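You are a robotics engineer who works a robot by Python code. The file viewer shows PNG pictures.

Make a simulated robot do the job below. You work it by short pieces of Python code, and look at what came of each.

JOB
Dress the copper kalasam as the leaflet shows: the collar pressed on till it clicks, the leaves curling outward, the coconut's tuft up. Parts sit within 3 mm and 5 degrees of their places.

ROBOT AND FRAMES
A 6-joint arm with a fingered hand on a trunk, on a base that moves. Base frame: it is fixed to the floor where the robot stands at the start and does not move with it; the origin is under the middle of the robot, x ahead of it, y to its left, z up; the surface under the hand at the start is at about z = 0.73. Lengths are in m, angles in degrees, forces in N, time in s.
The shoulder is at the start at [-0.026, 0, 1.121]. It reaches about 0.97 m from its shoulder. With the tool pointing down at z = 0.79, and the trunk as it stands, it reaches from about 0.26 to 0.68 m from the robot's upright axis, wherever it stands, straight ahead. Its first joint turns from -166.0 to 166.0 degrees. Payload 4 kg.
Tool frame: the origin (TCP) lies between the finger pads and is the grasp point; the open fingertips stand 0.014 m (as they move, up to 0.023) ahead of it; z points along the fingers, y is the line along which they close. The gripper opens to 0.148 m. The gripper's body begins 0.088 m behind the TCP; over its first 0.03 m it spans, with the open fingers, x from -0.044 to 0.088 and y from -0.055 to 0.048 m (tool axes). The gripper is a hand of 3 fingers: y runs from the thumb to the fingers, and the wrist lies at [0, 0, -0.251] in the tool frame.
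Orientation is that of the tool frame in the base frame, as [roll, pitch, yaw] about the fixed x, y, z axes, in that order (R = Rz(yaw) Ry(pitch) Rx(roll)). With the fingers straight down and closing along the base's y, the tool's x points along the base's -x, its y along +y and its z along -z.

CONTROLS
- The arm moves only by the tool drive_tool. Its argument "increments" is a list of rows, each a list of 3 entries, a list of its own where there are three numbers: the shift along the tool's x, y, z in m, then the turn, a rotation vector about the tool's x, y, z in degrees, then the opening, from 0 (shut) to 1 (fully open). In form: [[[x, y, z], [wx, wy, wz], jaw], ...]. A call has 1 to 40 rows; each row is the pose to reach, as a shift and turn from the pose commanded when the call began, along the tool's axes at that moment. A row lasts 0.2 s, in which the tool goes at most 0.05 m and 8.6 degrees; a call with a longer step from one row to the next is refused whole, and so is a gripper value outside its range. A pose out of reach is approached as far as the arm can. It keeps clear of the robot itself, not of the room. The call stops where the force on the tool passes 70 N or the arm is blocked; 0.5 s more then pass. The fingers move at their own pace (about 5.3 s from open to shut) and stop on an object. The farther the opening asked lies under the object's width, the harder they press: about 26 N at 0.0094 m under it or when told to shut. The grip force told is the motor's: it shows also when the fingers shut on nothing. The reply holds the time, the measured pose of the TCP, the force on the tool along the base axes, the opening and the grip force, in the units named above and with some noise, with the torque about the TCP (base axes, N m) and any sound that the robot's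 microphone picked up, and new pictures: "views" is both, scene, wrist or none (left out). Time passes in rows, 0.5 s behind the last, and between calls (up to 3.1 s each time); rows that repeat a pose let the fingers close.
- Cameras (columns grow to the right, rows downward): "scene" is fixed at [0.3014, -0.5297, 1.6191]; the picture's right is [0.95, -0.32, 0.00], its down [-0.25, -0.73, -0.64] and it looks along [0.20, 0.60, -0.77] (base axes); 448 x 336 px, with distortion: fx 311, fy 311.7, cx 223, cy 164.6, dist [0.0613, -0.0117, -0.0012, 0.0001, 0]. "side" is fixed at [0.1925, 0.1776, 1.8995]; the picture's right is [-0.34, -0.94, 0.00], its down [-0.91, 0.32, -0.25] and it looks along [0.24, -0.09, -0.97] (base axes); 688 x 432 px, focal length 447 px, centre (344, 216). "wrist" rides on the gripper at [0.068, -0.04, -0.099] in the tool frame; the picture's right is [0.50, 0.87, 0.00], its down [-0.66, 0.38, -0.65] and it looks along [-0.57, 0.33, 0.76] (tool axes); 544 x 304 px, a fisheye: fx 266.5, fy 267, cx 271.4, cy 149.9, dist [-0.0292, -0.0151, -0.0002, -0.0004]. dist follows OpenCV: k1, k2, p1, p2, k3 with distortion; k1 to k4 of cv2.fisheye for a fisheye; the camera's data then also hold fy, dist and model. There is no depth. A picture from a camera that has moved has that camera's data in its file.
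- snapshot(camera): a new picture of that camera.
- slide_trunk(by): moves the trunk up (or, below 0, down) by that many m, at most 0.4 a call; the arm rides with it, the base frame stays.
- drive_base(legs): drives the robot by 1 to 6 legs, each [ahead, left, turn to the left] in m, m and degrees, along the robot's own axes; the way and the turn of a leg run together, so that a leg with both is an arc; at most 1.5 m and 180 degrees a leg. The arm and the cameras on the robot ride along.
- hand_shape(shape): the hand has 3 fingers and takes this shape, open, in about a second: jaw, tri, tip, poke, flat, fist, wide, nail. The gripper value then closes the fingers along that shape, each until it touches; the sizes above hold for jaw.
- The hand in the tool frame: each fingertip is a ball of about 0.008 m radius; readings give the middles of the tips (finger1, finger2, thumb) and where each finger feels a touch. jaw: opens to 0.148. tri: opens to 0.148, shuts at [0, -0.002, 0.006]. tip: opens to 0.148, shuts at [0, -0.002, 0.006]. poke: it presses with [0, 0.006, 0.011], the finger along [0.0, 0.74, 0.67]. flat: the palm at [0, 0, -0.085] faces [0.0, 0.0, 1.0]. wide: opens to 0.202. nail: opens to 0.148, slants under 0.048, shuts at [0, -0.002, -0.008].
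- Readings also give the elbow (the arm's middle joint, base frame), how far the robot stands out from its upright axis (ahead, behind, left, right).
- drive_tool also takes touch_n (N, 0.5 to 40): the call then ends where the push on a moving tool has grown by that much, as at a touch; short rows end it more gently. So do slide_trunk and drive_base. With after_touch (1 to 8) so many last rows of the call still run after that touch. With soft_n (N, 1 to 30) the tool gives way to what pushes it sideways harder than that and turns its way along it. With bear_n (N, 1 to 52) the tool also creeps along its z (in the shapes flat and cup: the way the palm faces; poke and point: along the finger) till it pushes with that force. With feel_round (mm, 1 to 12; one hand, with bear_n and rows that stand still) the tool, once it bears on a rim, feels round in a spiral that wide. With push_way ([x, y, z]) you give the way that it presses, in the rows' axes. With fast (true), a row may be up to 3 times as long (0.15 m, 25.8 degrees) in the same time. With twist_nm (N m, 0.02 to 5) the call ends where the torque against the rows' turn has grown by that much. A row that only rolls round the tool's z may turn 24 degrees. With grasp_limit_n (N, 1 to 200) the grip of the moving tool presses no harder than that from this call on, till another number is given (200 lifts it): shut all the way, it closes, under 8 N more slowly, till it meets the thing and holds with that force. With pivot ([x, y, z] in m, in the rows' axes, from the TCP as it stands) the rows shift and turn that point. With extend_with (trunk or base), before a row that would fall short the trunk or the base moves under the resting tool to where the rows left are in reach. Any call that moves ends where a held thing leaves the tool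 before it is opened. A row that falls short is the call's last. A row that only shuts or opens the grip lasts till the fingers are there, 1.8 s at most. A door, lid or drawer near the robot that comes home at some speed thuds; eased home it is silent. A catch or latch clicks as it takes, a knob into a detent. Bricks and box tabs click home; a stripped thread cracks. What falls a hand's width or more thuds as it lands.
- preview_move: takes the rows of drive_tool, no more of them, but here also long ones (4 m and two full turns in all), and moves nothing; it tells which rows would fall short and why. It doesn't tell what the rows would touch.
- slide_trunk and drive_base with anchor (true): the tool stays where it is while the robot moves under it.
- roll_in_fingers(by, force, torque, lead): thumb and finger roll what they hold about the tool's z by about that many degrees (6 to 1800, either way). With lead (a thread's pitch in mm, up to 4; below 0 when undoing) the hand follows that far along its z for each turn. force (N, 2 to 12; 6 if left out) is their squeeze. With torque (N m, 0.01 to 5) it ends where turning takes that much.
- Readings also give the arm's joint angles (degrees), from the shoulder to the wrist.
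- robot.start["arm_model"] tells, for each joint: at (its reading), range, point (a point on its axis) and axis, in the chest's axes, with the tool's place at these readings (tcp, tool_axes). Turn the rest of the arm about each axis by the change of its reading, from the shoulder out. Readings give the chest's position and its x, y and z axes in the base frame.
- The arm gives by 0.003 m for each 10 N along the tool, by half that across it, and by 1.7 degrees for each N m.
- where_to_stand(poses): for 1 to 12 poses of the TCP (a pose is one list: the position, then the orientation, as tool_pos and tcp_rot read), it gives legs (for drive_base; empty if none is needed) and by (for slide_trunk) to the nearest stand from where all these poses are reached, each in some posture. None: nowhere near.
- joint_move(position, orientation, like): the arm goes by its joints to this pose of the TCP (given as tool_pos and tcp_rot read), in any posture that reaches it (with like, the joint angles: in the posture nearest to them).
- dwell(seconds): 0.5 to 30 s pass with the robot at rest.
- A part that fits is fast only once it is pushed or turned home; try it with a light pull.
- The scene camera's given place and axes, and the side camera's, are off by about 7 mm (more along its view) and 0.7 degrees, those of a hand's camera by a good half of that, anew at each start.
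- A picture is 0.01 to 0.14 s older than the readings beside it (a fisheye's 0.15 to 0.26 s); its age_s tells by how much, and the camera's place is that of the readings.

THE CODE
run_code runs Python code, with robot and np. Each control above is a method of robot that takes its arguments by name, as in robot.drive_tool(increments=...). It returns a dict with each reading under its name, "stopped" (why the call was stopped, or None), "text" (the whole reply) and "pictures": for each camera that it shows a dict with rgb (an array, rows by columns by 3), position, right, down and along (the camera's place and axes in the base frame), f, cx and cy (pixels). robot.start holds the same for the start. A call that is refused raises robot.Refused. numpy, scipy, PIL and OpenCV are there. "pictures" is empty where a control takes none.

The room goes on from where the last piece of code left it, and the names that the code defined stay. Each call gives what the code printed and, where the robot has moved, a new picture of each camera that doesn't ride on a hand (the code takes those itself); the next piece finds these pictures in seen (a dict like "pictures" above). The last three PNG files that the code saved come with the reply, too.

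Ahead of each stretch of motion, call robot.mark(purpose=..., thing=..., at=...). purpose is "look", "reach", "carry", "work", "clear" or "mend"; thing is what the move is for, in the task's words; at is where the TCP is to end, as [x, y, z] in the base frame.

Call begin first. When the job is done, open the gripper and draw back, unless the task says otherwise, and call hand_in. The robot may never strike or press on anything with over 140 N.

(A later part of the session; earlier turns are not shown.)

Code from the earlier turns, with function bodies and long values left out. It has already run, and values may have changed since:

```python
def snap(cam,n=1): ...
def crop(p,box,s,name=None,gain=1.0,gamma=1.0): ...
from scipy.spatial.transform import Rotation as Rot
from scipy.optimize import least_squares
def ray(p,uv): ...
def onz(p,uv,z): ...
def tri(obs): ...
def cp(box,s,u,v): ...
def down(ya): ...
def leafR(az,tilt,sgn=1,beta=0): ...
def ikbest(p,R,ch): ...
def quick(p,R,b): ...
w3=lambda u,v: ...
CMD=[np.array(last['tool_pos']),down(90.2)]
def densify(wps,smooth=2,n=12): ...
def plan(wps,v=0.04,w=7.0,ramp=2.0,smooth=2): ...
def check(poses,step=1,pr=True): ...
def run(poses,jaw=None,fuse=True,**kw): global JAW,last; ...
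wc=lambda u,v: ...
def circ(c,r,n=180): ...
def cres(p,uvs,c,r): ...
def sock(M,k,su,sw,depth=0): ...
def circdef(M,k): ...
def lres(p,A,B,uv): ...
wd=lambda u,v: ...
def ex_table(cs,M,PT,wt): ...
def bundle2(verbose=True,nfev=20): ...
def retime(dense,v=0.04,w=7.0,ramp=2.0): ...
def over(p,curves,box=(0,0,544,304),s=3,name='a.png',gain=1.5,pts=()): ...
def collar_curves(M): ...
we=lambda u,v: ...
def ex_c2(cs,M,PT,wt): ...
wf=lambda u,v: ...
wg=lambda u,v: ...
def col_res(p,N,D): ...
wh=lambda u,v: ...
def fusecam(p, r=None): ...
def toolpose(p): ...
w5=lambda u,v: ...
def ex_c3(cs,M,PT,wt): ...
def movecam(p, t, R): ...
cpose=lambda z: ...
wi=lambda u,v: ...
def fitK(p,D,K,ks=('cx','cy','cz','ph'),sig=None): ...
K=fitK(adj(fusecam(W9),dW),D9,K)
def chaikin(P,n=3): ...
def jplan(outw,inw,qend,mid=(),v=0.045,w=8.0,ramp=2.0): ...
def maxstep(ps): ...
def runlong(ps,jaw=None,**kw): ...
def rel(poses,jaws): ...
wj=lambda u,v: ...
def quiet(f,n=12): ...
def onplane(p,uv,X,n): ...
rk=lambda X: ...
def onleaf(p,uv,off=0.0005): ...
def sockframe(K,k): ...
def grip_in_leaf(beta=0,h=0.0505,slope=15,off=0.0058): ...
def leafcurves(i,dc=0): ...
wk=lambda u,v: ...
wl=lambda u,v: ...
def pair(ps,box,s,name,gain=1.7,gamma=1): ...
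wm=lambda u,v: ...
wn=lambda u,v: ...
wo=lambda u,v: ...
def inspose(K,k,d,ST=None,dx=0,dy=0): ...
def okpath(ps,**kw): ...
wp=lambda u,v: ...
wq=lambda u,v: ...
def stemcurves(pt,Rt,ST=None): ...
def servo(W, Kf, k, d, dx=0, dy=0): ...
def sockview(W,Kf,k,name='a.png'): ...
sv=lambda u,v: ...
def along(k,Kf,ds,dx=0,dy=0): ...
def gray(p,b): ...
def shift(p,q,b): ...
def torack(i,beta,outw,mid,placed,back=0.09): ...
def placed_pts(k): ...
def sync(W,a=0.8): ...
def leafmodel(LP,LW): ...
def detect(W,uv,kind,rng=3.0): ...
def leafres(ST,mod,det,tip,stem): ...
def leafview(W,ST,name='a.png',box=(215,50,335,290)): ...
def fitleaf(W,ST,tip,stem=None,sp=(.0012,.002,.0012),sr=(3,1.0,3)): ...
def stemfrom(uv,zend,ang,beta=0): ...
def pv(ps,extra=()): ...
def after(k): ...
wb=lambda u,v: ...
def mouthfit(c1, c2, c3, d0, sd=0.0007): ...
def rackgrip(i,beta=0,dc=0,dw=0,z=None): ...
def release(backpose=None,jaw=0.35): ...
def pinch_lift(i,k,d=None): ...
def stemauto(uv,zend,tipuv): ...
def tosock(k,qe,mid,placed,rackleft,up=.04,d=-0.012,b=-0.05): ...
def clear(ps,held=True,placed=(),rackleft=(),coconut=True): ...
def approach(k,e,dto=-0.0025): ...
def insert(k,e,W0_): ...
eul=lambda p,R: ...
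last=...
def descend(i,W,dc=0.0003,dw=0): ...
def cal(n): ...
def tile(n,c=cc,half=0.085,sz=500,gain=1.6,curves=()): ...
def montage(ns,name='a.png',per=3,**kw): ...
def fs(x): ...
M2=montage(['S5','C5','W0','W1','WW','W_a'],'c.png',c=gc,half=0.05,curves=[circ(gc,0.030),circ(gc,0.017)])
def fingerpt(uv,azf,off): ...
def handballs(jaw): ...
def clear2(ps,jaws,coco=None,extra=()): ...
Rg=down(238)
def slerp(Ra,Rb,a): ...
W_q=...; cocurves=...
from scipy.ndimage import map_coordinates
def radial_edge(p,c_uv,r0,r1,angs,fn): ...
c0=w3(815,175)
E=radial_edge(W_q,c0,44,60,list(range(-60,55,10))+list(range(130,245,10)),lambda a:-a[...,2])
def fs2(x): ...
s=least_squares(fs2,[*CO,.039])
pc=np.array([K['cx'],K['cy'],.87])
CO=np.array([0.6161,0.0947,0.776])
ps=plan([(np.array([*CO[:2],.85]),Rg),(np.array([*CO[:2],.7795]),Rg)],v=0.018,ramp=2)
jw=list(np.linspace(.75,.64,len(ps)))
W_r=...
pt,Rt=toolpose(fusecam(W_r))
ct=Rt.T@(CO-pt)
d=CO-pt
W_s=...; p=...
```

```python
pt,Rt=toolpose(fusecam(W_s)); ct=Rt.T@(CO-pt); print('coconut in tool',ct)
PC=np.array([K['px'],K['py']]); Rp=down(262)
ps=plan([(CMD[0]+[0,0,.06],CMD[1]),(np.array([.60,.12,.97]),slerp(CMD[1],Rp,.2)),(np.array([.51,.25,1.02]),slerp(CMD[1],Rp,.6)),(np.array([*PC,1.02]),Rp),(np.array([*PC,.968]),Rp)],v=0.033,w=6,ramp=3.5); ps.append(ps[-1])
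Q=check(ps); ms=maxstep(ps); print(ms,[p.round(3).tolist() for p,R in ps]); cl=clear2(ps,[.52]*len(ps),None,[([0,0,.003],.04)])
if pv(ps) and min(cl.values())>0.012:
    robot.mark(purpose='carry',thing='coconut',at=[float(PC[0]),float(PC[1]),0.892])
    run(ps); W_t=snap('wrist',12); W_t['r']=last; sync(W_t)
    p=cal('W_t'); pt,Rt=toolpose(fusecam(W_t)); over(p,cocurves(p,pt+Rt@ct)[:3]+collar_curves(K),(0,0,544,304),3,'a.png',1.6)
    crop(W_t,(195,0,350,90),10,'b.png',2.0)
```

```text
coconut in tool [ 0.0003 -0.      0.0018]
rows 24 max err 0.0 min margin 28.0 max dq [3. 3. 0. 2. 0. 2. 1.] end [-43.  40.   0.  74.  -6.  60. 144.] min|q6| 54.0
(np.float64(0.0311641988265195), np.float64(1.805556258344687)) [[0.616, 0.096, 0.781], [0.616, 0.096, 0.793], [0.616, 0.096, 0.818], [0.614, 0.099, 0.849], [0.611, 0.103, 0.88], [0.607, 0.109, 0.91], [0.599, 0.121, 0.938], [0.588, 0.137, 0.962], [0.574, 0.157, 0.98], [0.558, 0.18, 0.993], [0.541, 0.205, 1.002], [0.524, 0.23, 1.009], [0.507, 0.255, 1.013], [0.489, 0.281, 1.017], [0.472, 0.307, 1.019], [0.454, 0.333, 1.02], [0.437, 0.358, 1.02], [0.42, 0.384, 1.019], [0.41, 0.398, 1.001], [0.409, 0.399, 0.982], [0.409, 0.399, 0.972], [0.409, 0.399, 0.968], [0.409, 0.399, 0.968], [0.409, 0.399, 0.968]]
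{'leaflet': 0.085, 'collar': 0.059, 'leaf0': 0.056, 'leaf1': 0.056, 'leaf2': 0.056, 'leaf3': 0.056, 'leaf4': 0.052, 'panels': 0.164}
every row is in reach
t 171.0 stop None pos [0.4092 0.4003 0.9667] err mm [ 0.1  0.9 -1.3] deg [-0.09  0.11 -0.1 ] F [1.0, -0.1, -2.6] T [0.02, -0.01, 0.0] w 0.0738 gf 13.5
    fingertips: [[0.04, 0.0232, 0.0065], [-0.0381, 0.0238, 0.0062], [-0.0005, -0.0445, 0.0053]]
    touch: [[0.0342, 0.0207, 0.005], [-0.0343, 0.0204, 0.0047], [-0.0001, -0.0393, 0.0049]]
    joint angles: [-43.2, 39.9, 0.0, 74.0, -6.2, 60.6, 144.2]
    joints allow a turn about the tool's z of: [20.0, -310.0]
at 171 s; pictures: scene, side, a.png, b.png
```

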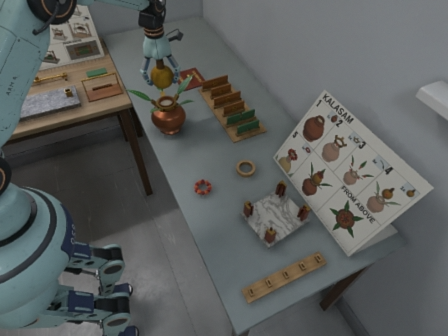

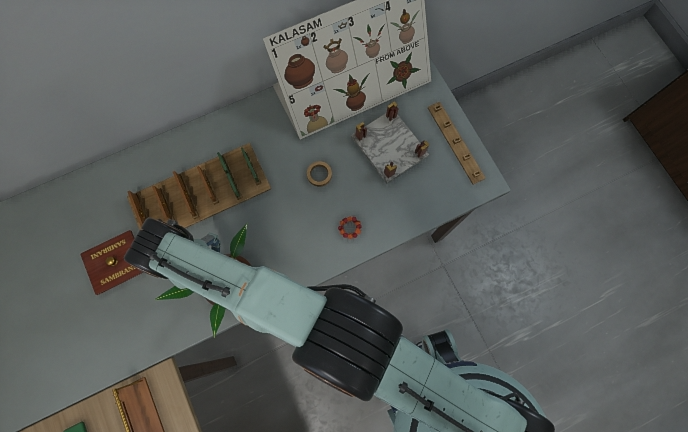

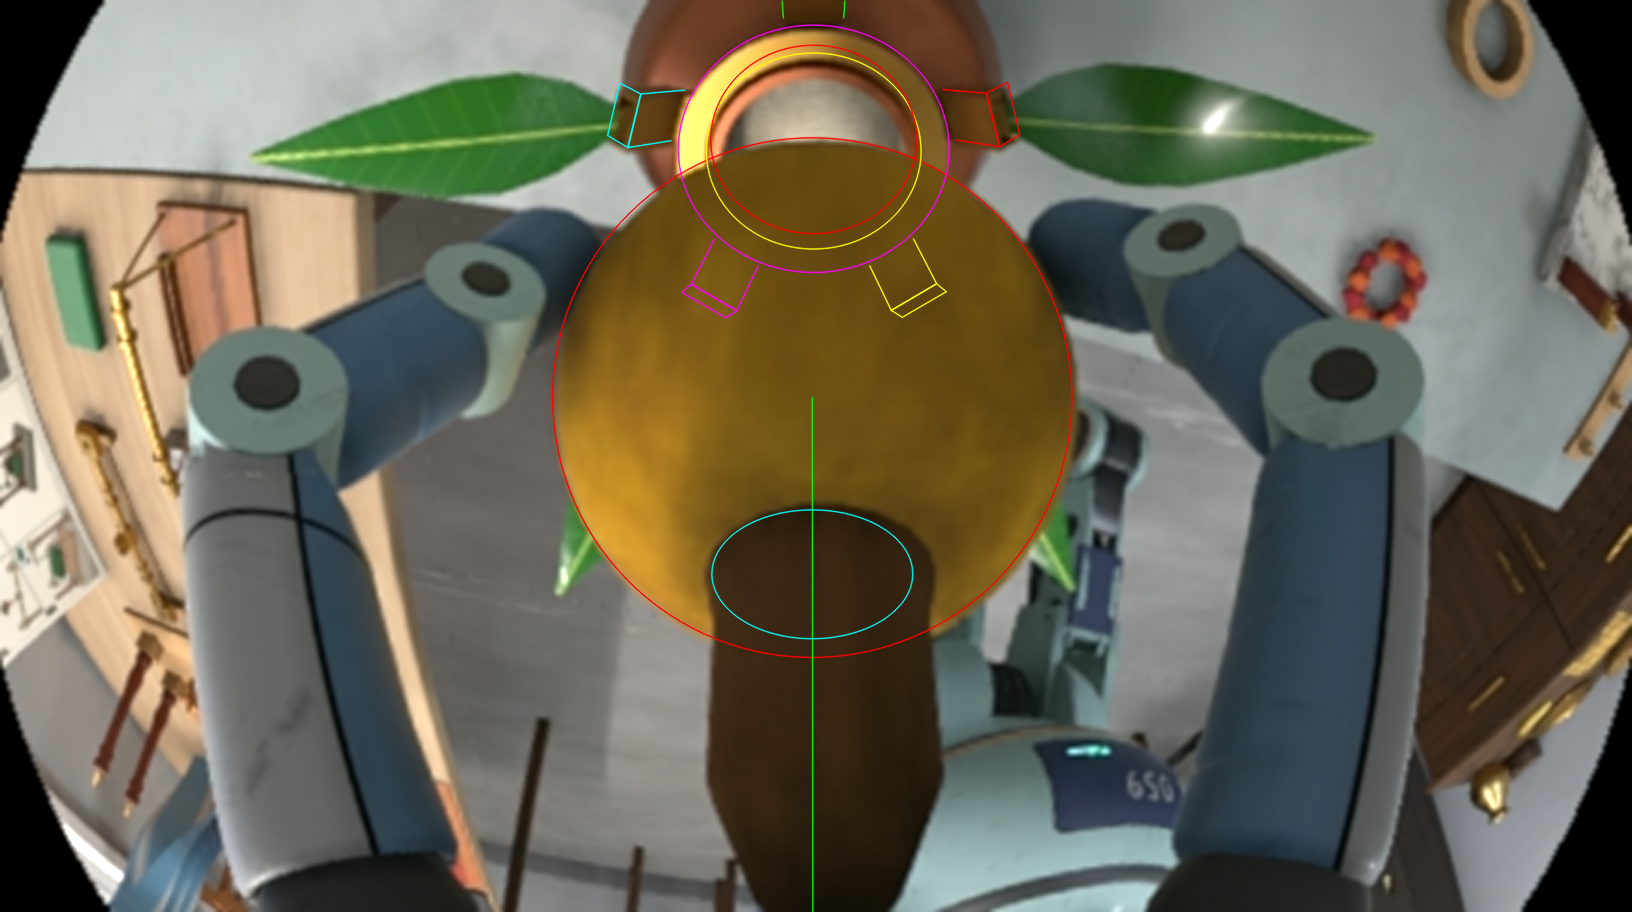

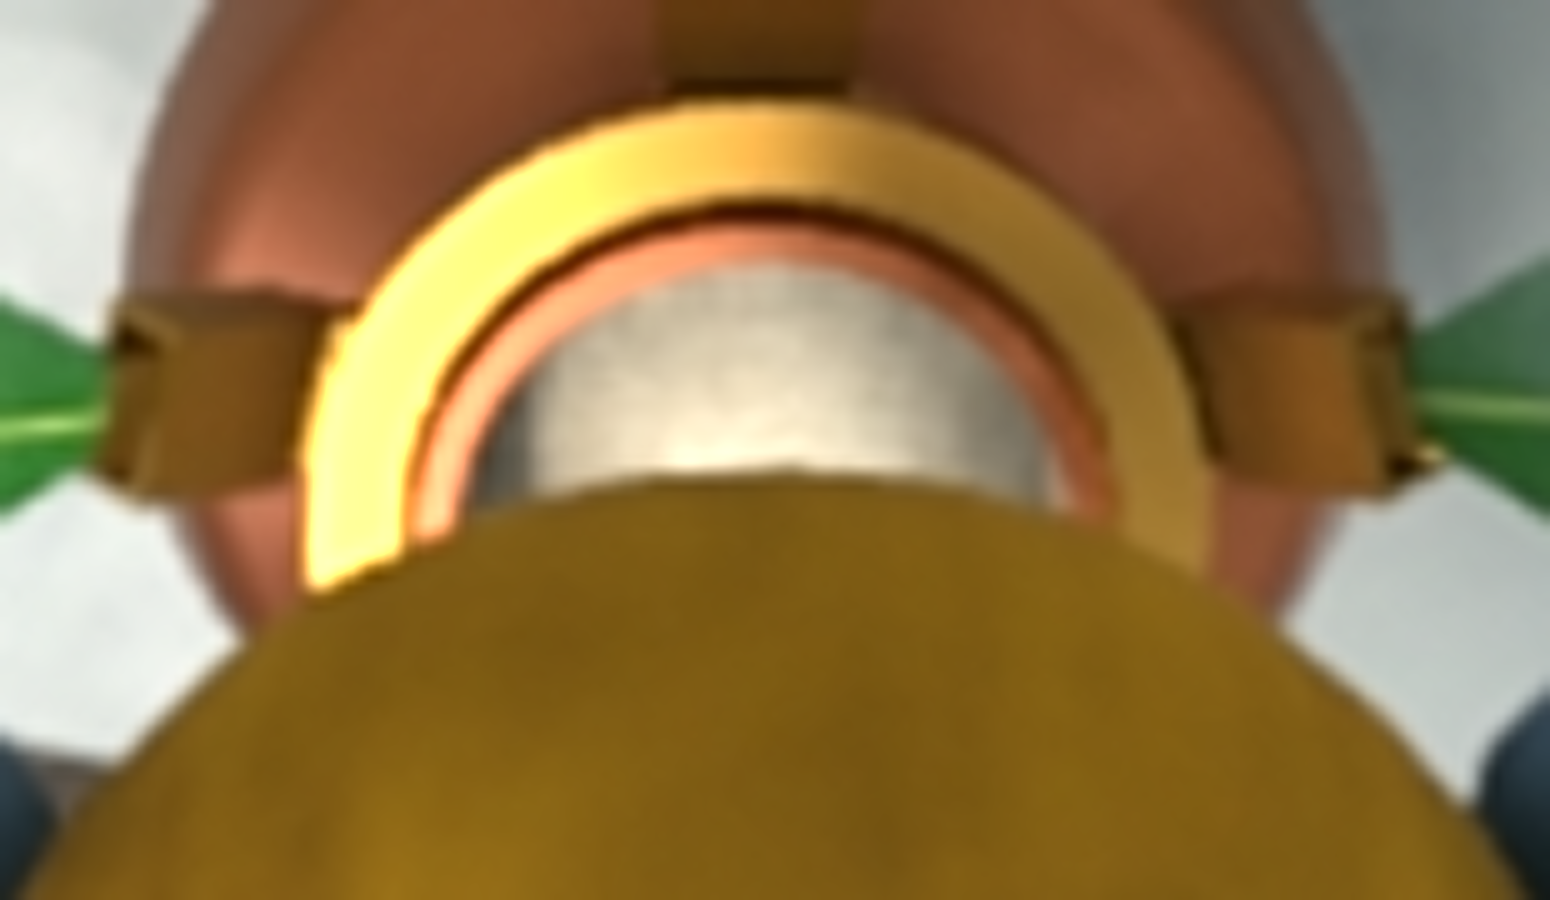

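```python
co=[wb(*x) for x in [(300,520),(385,270),(560,140),(760,97),(960,140),(1125,290),(1212,520)]]; ci=[wb(*x) for x in [(407,500),(500,305),(760,198),(1030,310),(1118,490)]]
def potfit(W,co,ci=()):
    p=cal(W)
    s=least_squares(lambda x:np.r_[cres(p,co,np.array([*x[:2],x[2]]),K['Ro']),cres(p,ci,np.array([*x[:2],x[2]]),K['Ri']),(x[2]-K['cz'])/.001],[K['cx'],K['cy'],K['cz']],x_scale=.001); print(s.x,s.fun.round(1)); return s.x
x=potfit('W_t',co,ci)
pt,Rt=toolpose(fusecam(W_t)); print(pt,CMD[0],np.degrees(Rot.from_matrix(Rt@Rp.T).as_rotvec()))
d=x[:2]-(pt+Rt@ct)[:2]; print(d)
if np.linalg.norm(d)<.004:
    T=CMD[0][:2]+d*0.8
    ps=plan([(np.array([*T,.945]),Rp),(np.array([*T,.903]),Rp)],v=0.014,ramp=2); ps.append(ps[-1])
    clear2(ps,[.52]*len(ps))
    run(ps,fuse=False); W_u=snap('wrist',12); W_u['r']=last
    p=cal('W_u'); pt,Rt=toolpose(fusecam(W_u)); over(p,cocurves(p,pt+Rt@ct)[:3]+collar_curves(K),(0,0,544,304),3,'a.png',1.6)
    crop(W_u,(195,0,350,90),10,'b.png',2.0)
```

```text
[0.4074 0.3992 0.8552] [-0.7 -0.7 -0.3 -0.4 -0.4  0.9 -0.4  0.6  0.8  0.4  0.1 -0.5  0.2]
[0.4091 0.4001 0.9667] [0.4091 0.4    0.9669] [-0.0727  0.0799 -0.1355]
[-0.002  -0.0008]
{'leaflet': 0.295, 'collar': 0.022, 'leaf0': 0.037, 'leaf1': 0.007, 'leaf2': 0.02, 'leaf3': 0.021, 'leaf4': 0.008}
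t 172.9 stop None pos [0.4077 0.3994 0.9025] err mm [ 0.2  0.  -0.5] deg [-0.09  0.11 -0.1 ] F [-0.3, 0.1, -2.7] T [0.02, -0.01, 0.02] w 0.0738 gf 13.9
    fingertips: [[0.04, 0.0232, 0.0065], [-0.0381, 0.0238, 0.0062], [-0.0005, -0.0445, 0.0053]]
    touch: [[0.0353, 0.0201, 0.0054], [-0.0337, 0.0204, 0.0054], [-0.0009, -0.0392, 0.005]]
    joint angles: [-42.7, 44.6, 0.0, 76.6, -6.7, 53.3, 144.6]
    joints allow a turn about the tool's z of: [20.0, -310.0]
at 173 s; pictures: scene, side, a.png, b.png
```

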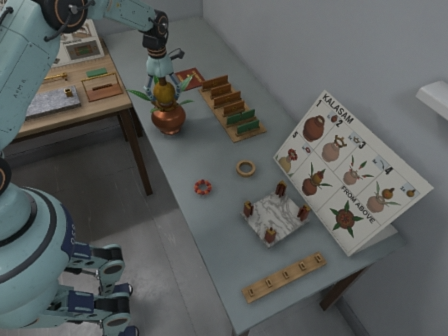

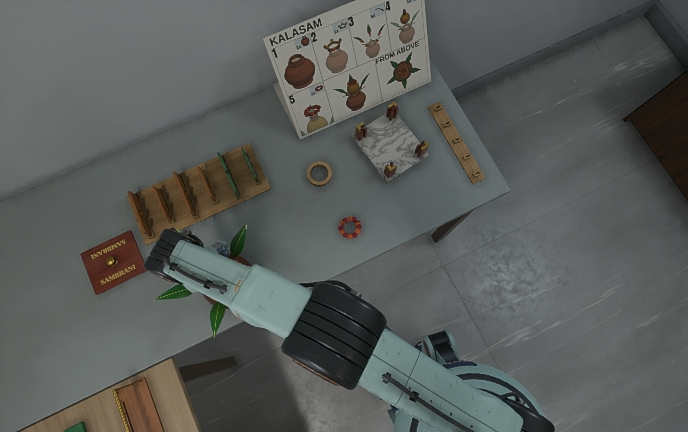

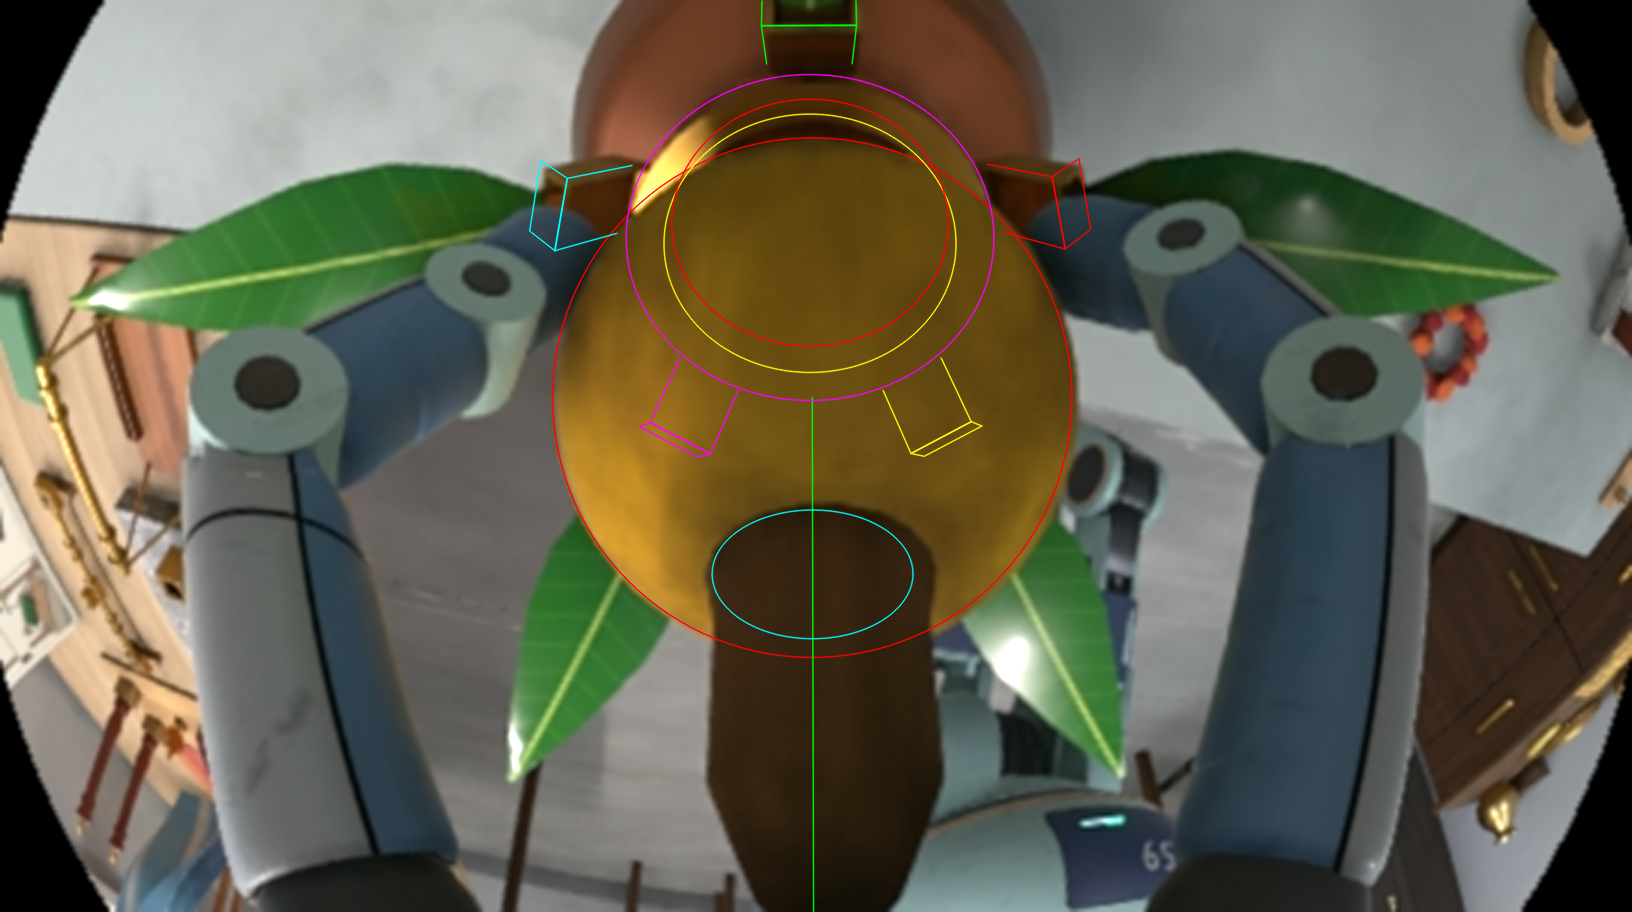

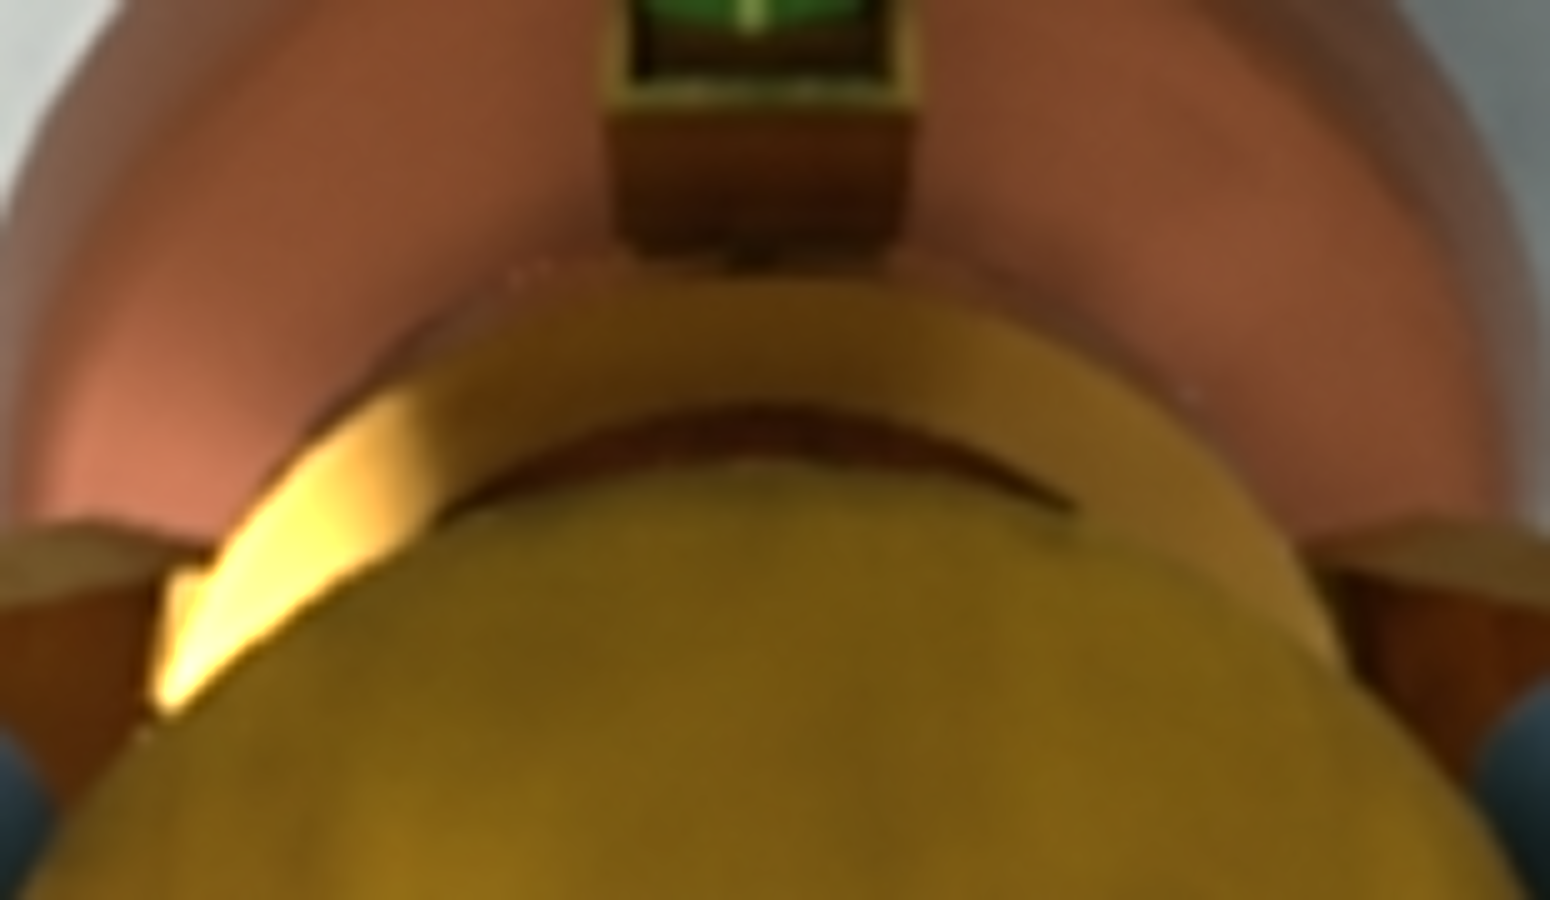

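```python
x=potfit('W_u',[wb(*a) for a in [(160,665),(250,505),(400,385),(765,278),(1130,385),(1270,520),(1345,660)]],[wb(*a) for a in [(450,515),(765,402),(1070,505)]])
pt,Rt=toolpose(fusecam(W_u)); ct2=np.array([0.0006,0.0005,0.002]); d=x[:2]-(pt+Rt@ct2)[:2]; print(pt,d)
if np.linalg.norm(d)<.002:
    d=d*.7
    ps=[(CMD[0]+[d[0],d[1],-z],Rp) for z in [.002,.005,.0075,.009,.010,.011,.012,.013,.014,.015,.016,.017,.018]]
    run(ps,touch_n=3.2,fuse=False); W_v=snap('wrist',12); W_v['r']=last
    p=cal('W_v'); pt,Rt=toolpose(fusecam(W_v)); print(pt); over(p,cocurves(p,pt+Rt@ct)[:3]+collar_curves(K),(0,0,544,304),3,'a.png',1.6)
    crop(W_v,(195,0,350,90),10,'b.png',2.0)
```

```text
[0.4077 0.3984 0.8554] [-1.  -0.6  0.6  0.4 -0.2 -0.1 -0.2  0.9 -0.4 -0.2  0.4]
[0.4073 0.3985 0.902 ] [-0.0001  0.0006]
t 174.8 stop stopped in row 7: the force on the tool changed by as much as was asked; the commanded pose now lies on the row's line, as far along as the tool got pos [0.4058 0.4008 0.894 ] err mm [-1.7  1.1  9. ] deg [-0.09  0.11 -0.1 ] F [0.3, -0.3, -1.1] T [0.02, 0.01, 0.02] w 0.0731 gf 13.9
    fingertips: [[0.0385, 0.0232, 0.0059], [-0.0376, 0.0221, 0.0065], [-0.0005, -0.0445, 0.0053]]
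    touch: [[0.035, 0.02, 0.0058], [-0.0336, 0.0193, 0.0045], [0.0002, -0.0389, 0.0053]]
    joint angles: [-42.6, 45.4, 0.0, 76.5, -6.7, 52.5, 144.7]
    joints allow a turn about the tool's z of: [20.0, -310.0]
    stopped in row 7: the force on the tool changed by as much as was asked; the commanded pose now lies on the row's line, as far along as the tool got
[0.4062 0.4002 0.8936]
at 175 s; pictures: scene, side, a.png, b.png
```

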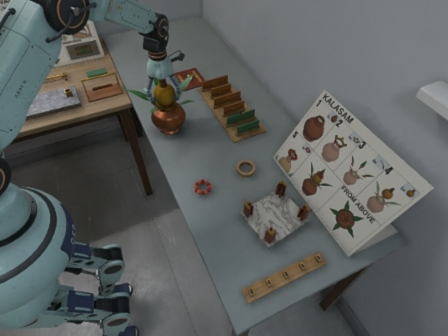

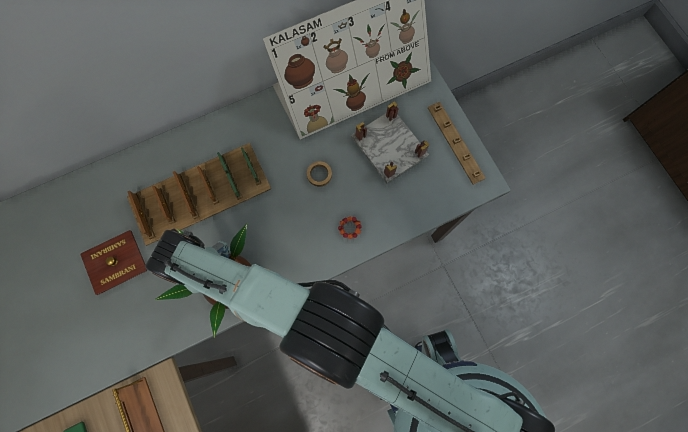

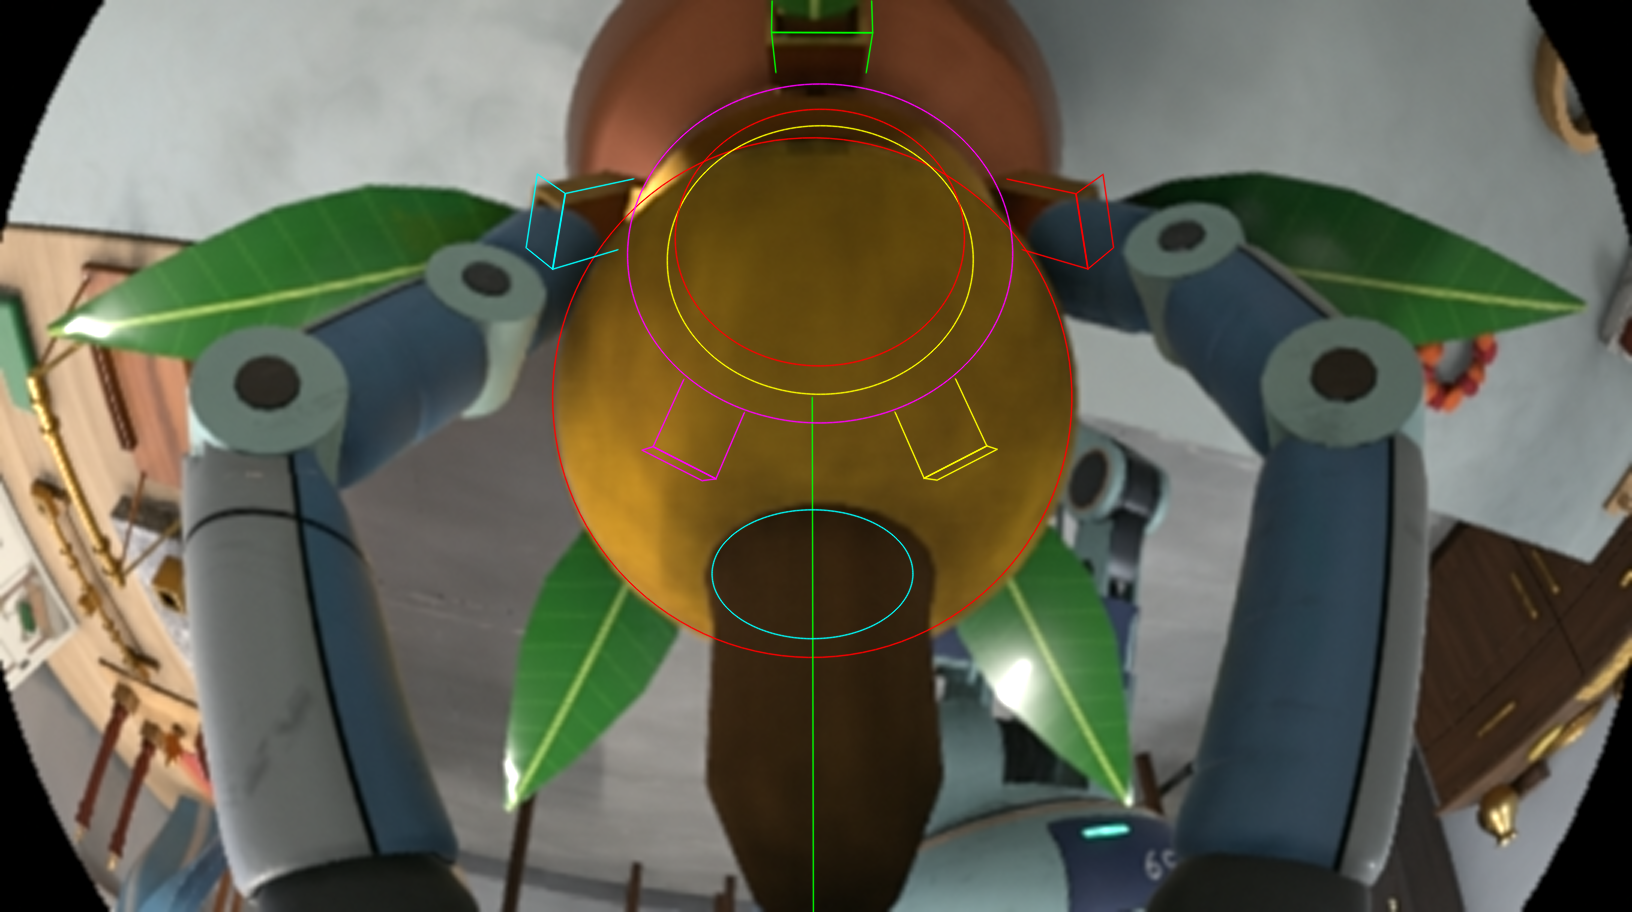

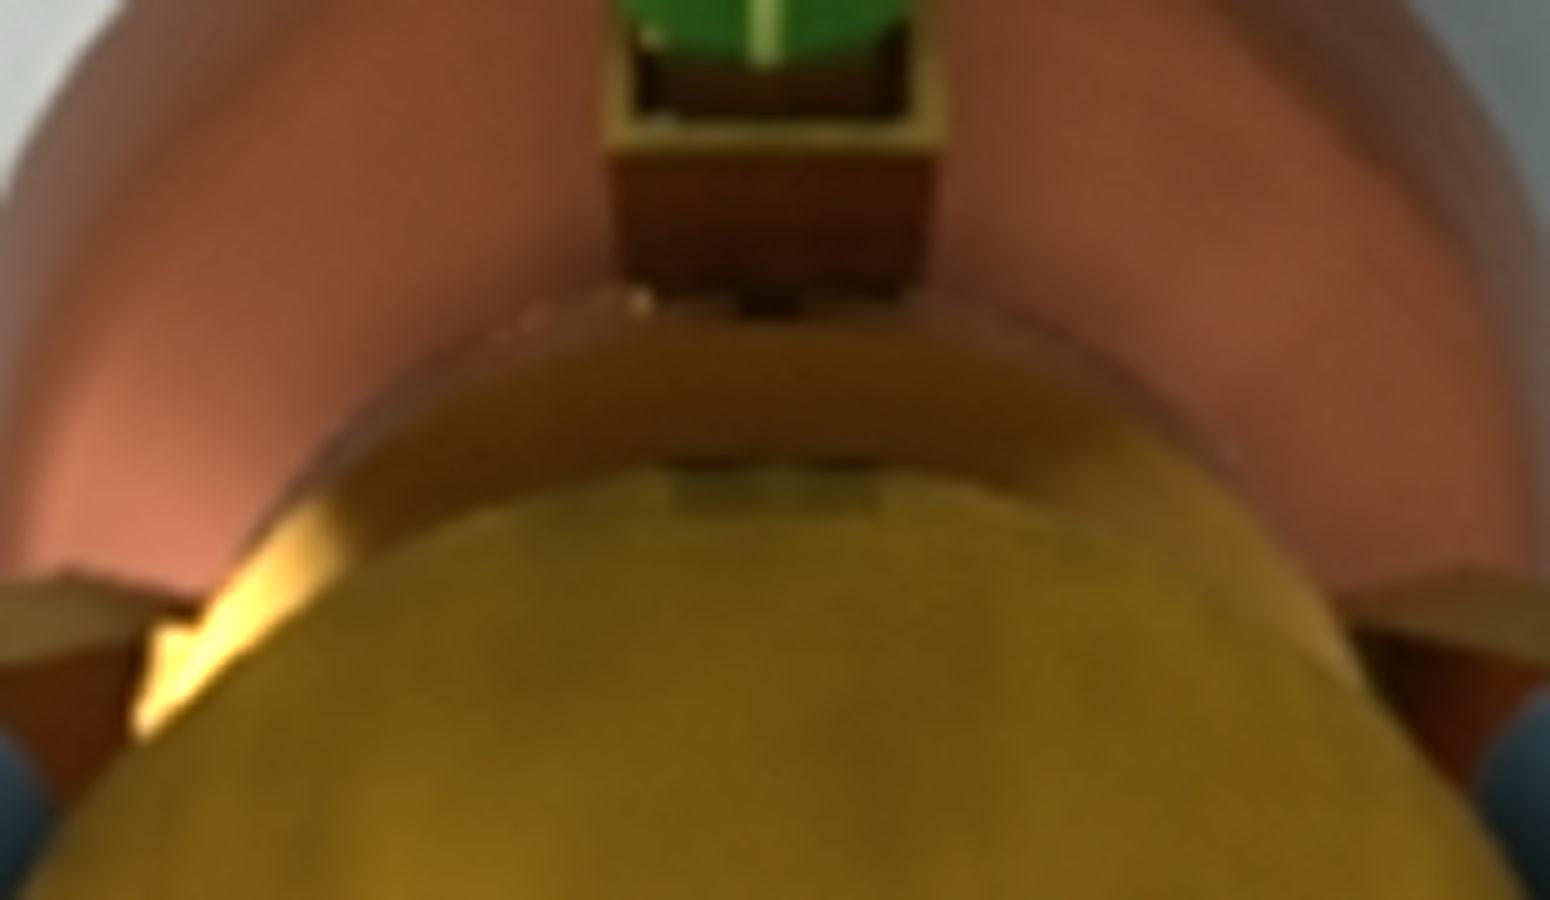

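```python
x=potfit('W_v',[wb(*a) for a in [(135,712),(240,560),(420,422),(775,325),(1125,420),(1280,555),(1365,690)]],[wb(*a) for a in [(775,456)]])
pt,Rt=toolpose(fusecam(W_v)); d=x[:2]-(pt+Rt@ct2)[:2]; print(pt,d)
if np.linalg.norm(d)<.0009:
    CO2=pt+Rt@ct2
    ps=plan([(CMD[0]+[0,0,.105],CMD[1].copy())],v=0.022,ramp=2.5)
    robot.mark(purpose='clear',thing='coconut',at=list(map(float,ps[-1][0])))
    g=(CMD[0]+[0,0,-.0004],CMD[1].copy())
    run([g,g,g]+ps,[0.0,.61,.61]+[.61]*len(ps),fuse=False); W_w=snap('wrist',12); W_w['r']=last; sync(W_w)
    p=cal('W_w'); over(p,cocurves(p,CO2)[:3],(0,0,544,304),3,'a.png',1.5)
    C8=snap('scene',16); montage(['C8'],'b.png',per=1,c=pc+[0,0,.02],half=0.16,sz=900)
```

```text
[0.4064 0.3999 0.8555] [-1.5  0.2  1.2  0.3 -0.2 -0.2 -0.5 -0.4  0.5]
[0.4062 0.4002 0.8936] [-0.0004  0.0003]
t 178.2 stop None pos [0.4071 0.4002 0.999 ] err mm [ 1.3 -0.6  0. ] deg [ 0.  0. -0.] F [0.2, -0.1, 0.0] T [-0.02, 0.01, 0.02] w 0.0905 gf 0.0
    fingertips: [[0.0471, 0.0266, 0.0067], [-0.0459, 0.0257, 0.0056], [-0.0003, -0.053, 0.0052]]
    joint angles: [-43.6, 37.6, 0.0, 72.9, -6.0, 64.0, 144.2]
    joints allow a turn about the tool's z of: [20.0, -310.0]
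at 178 s; pictures: scene, side, a.png, b.png
```

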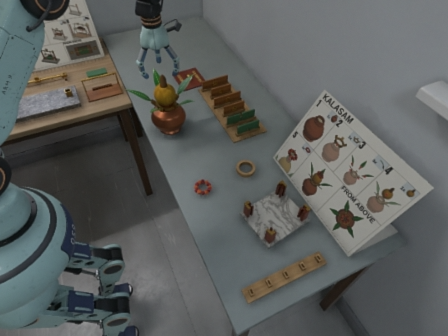

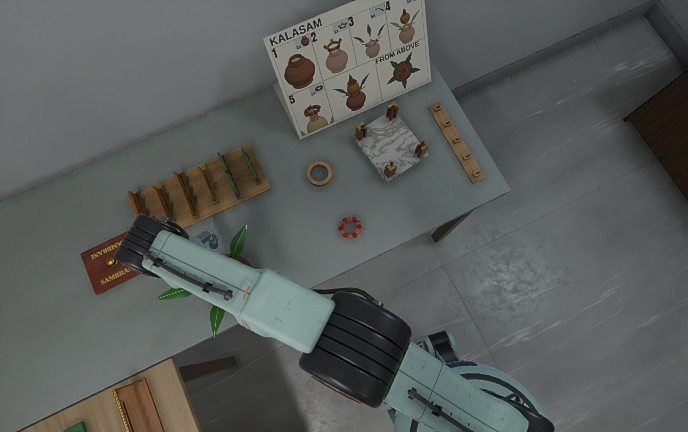

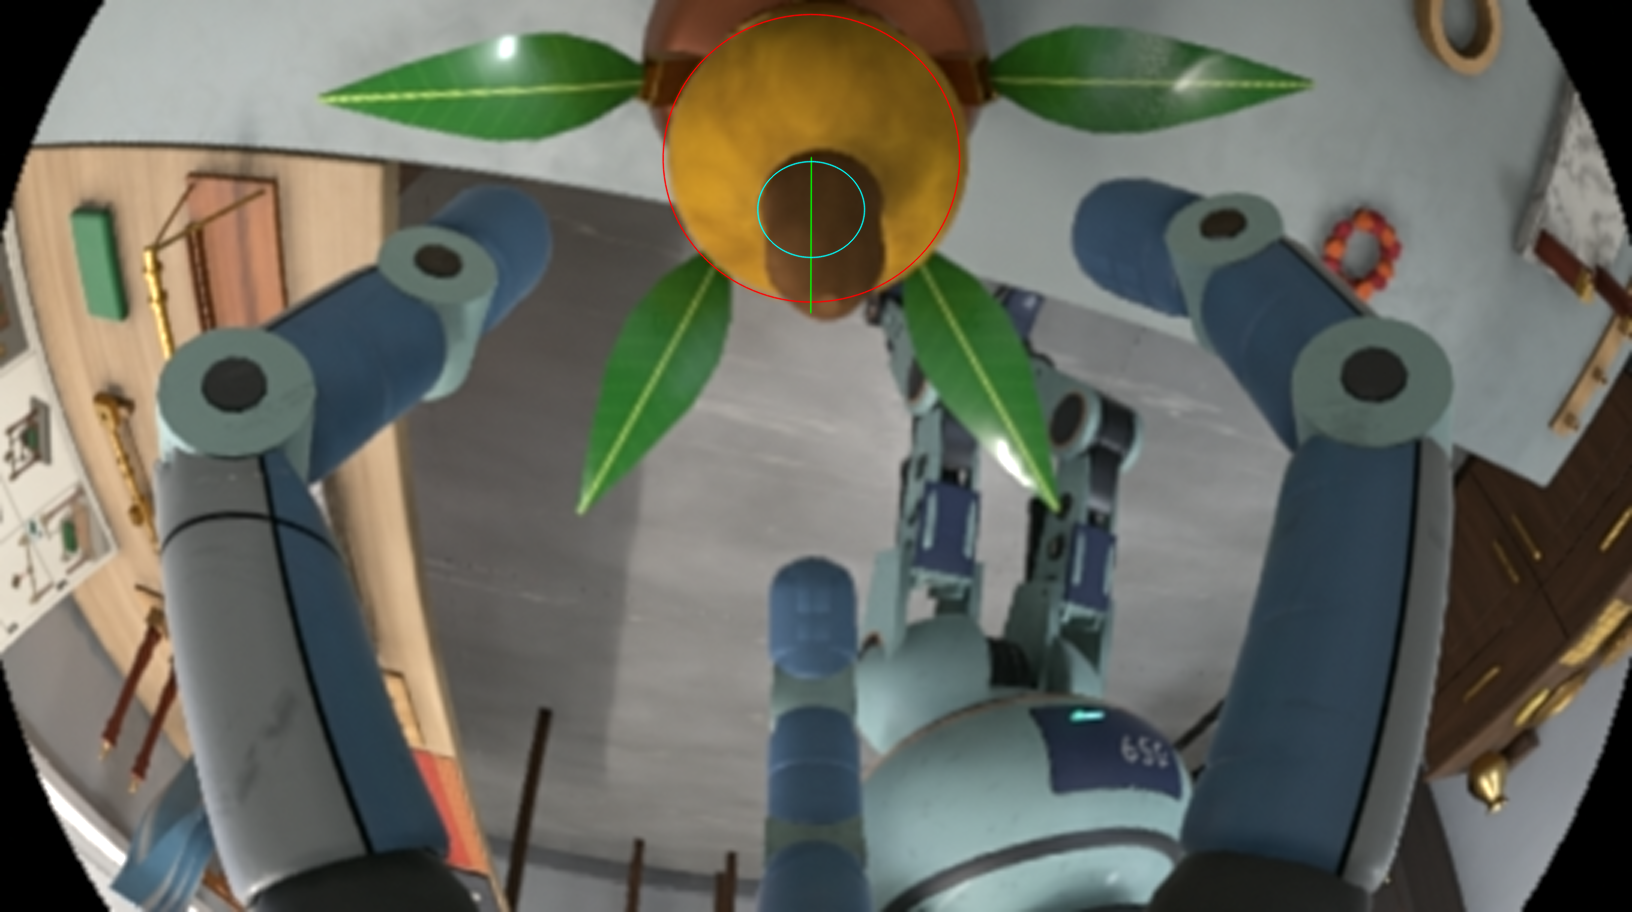

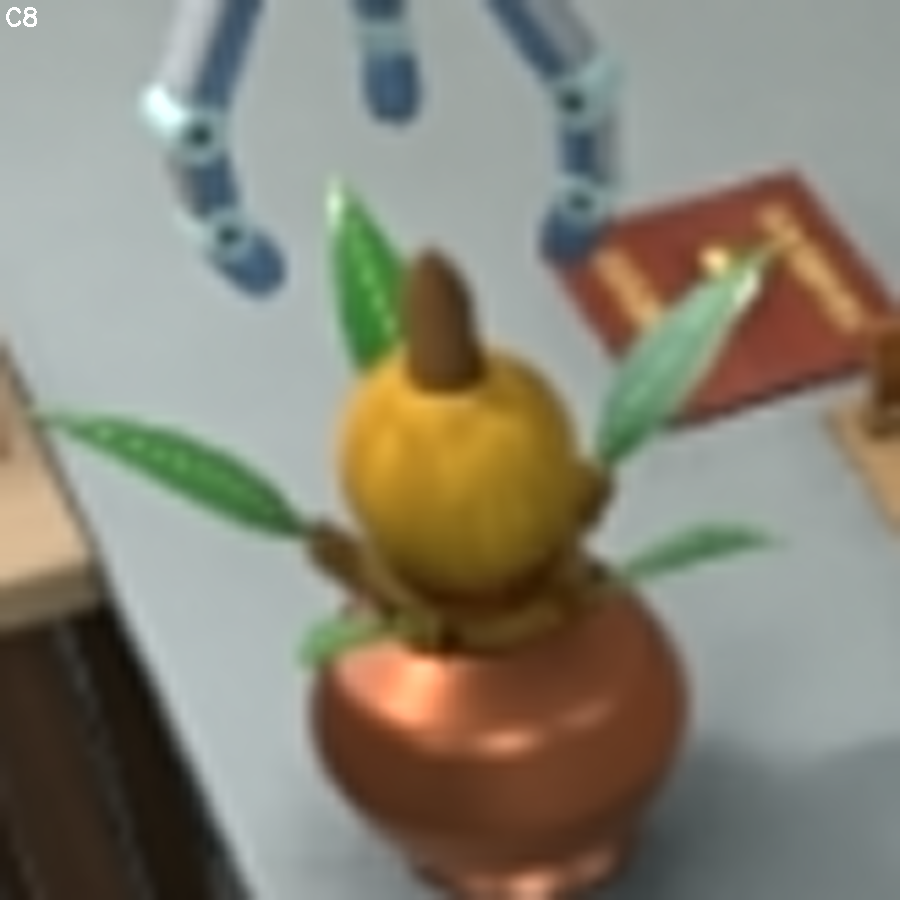

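```python
p=cal('W_w'); c0=w3(818,156)
E=radial_edge(W_w,c0,42,57,[-5,5,15,25,35,145,155,165,175,185],lambda a:-a[...,2])
def fs2(x): return np.r_[[(np.linalg.norm(np.cross(x[:3]-p['position'],ray(p,uv)))-.0385)*1000/.2 for uv in list(E)+[w3(818,12)]],(x[2]-CO2[2])/.001]
s=least_squares(fs2,CO2); print(s.x,s.fun.round(1)); CO3=s.x
tip=onz(p,w3(826,307),CO3[2]+.080); base=onz(p,w3(824,204),CO3[2]+.036); print('tip',tip,'base',base,'tilt',np.degrees(np.arctan((tip-CO3)[:2]/.08)))
GC,res=tri([(cal('W_q'),cp((270,145),16,490,440)),(cal('S5'),M2[0](262,272)),(cal('C5'),M2[1](245,290))]); print(GC,res)
print([onz(cal(n),uv,.737) for n,uv in [('W_q',cp((270,145),16,490,445)),('S5',M2[0](262,272)),('C5',M2[1](245,290)),('W_w',w3(1362,255))]])
G0=onz(cal('W_q'),cp((270,145),16,490,450),.737)
def garcurves(c,rm=.0235,rb=.007): return [circ(c,rm+rb),circ(c,rm-rb),circ(c+[0,0,rb],rm)]
montage(['W_q','S6','C8','W_w'],'a.png',per=2,c=G0,half=.05,sz=700,curves=garcurves(G0))
```

```text
[0.4095 0.3988 0.8958] [-0.4  1.3  0.7  0.7  1.4 -2.2 -4.9  1.5  1.3  6.9 -2.5  4.2]
tip [0.4105 0.3982 0.9758] base [0.4109 0.3981 0.9318] tilt [ 0.7697 -0.4102]
[0.4477 0.0677 0.7335] [array([-1.34,  0.74]), array([0.38, 0.28]), array([0.56, 0.14])]
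[array([0.4519, 0.0664, 0.737 ]), array([0.448 , 0.0687, 0.737 ]), array([0.4454, 0.0665, 0.737 ]), array([0.4471, 0.0664, 0.737 ])]
at 178 s; pictures: a.png
```

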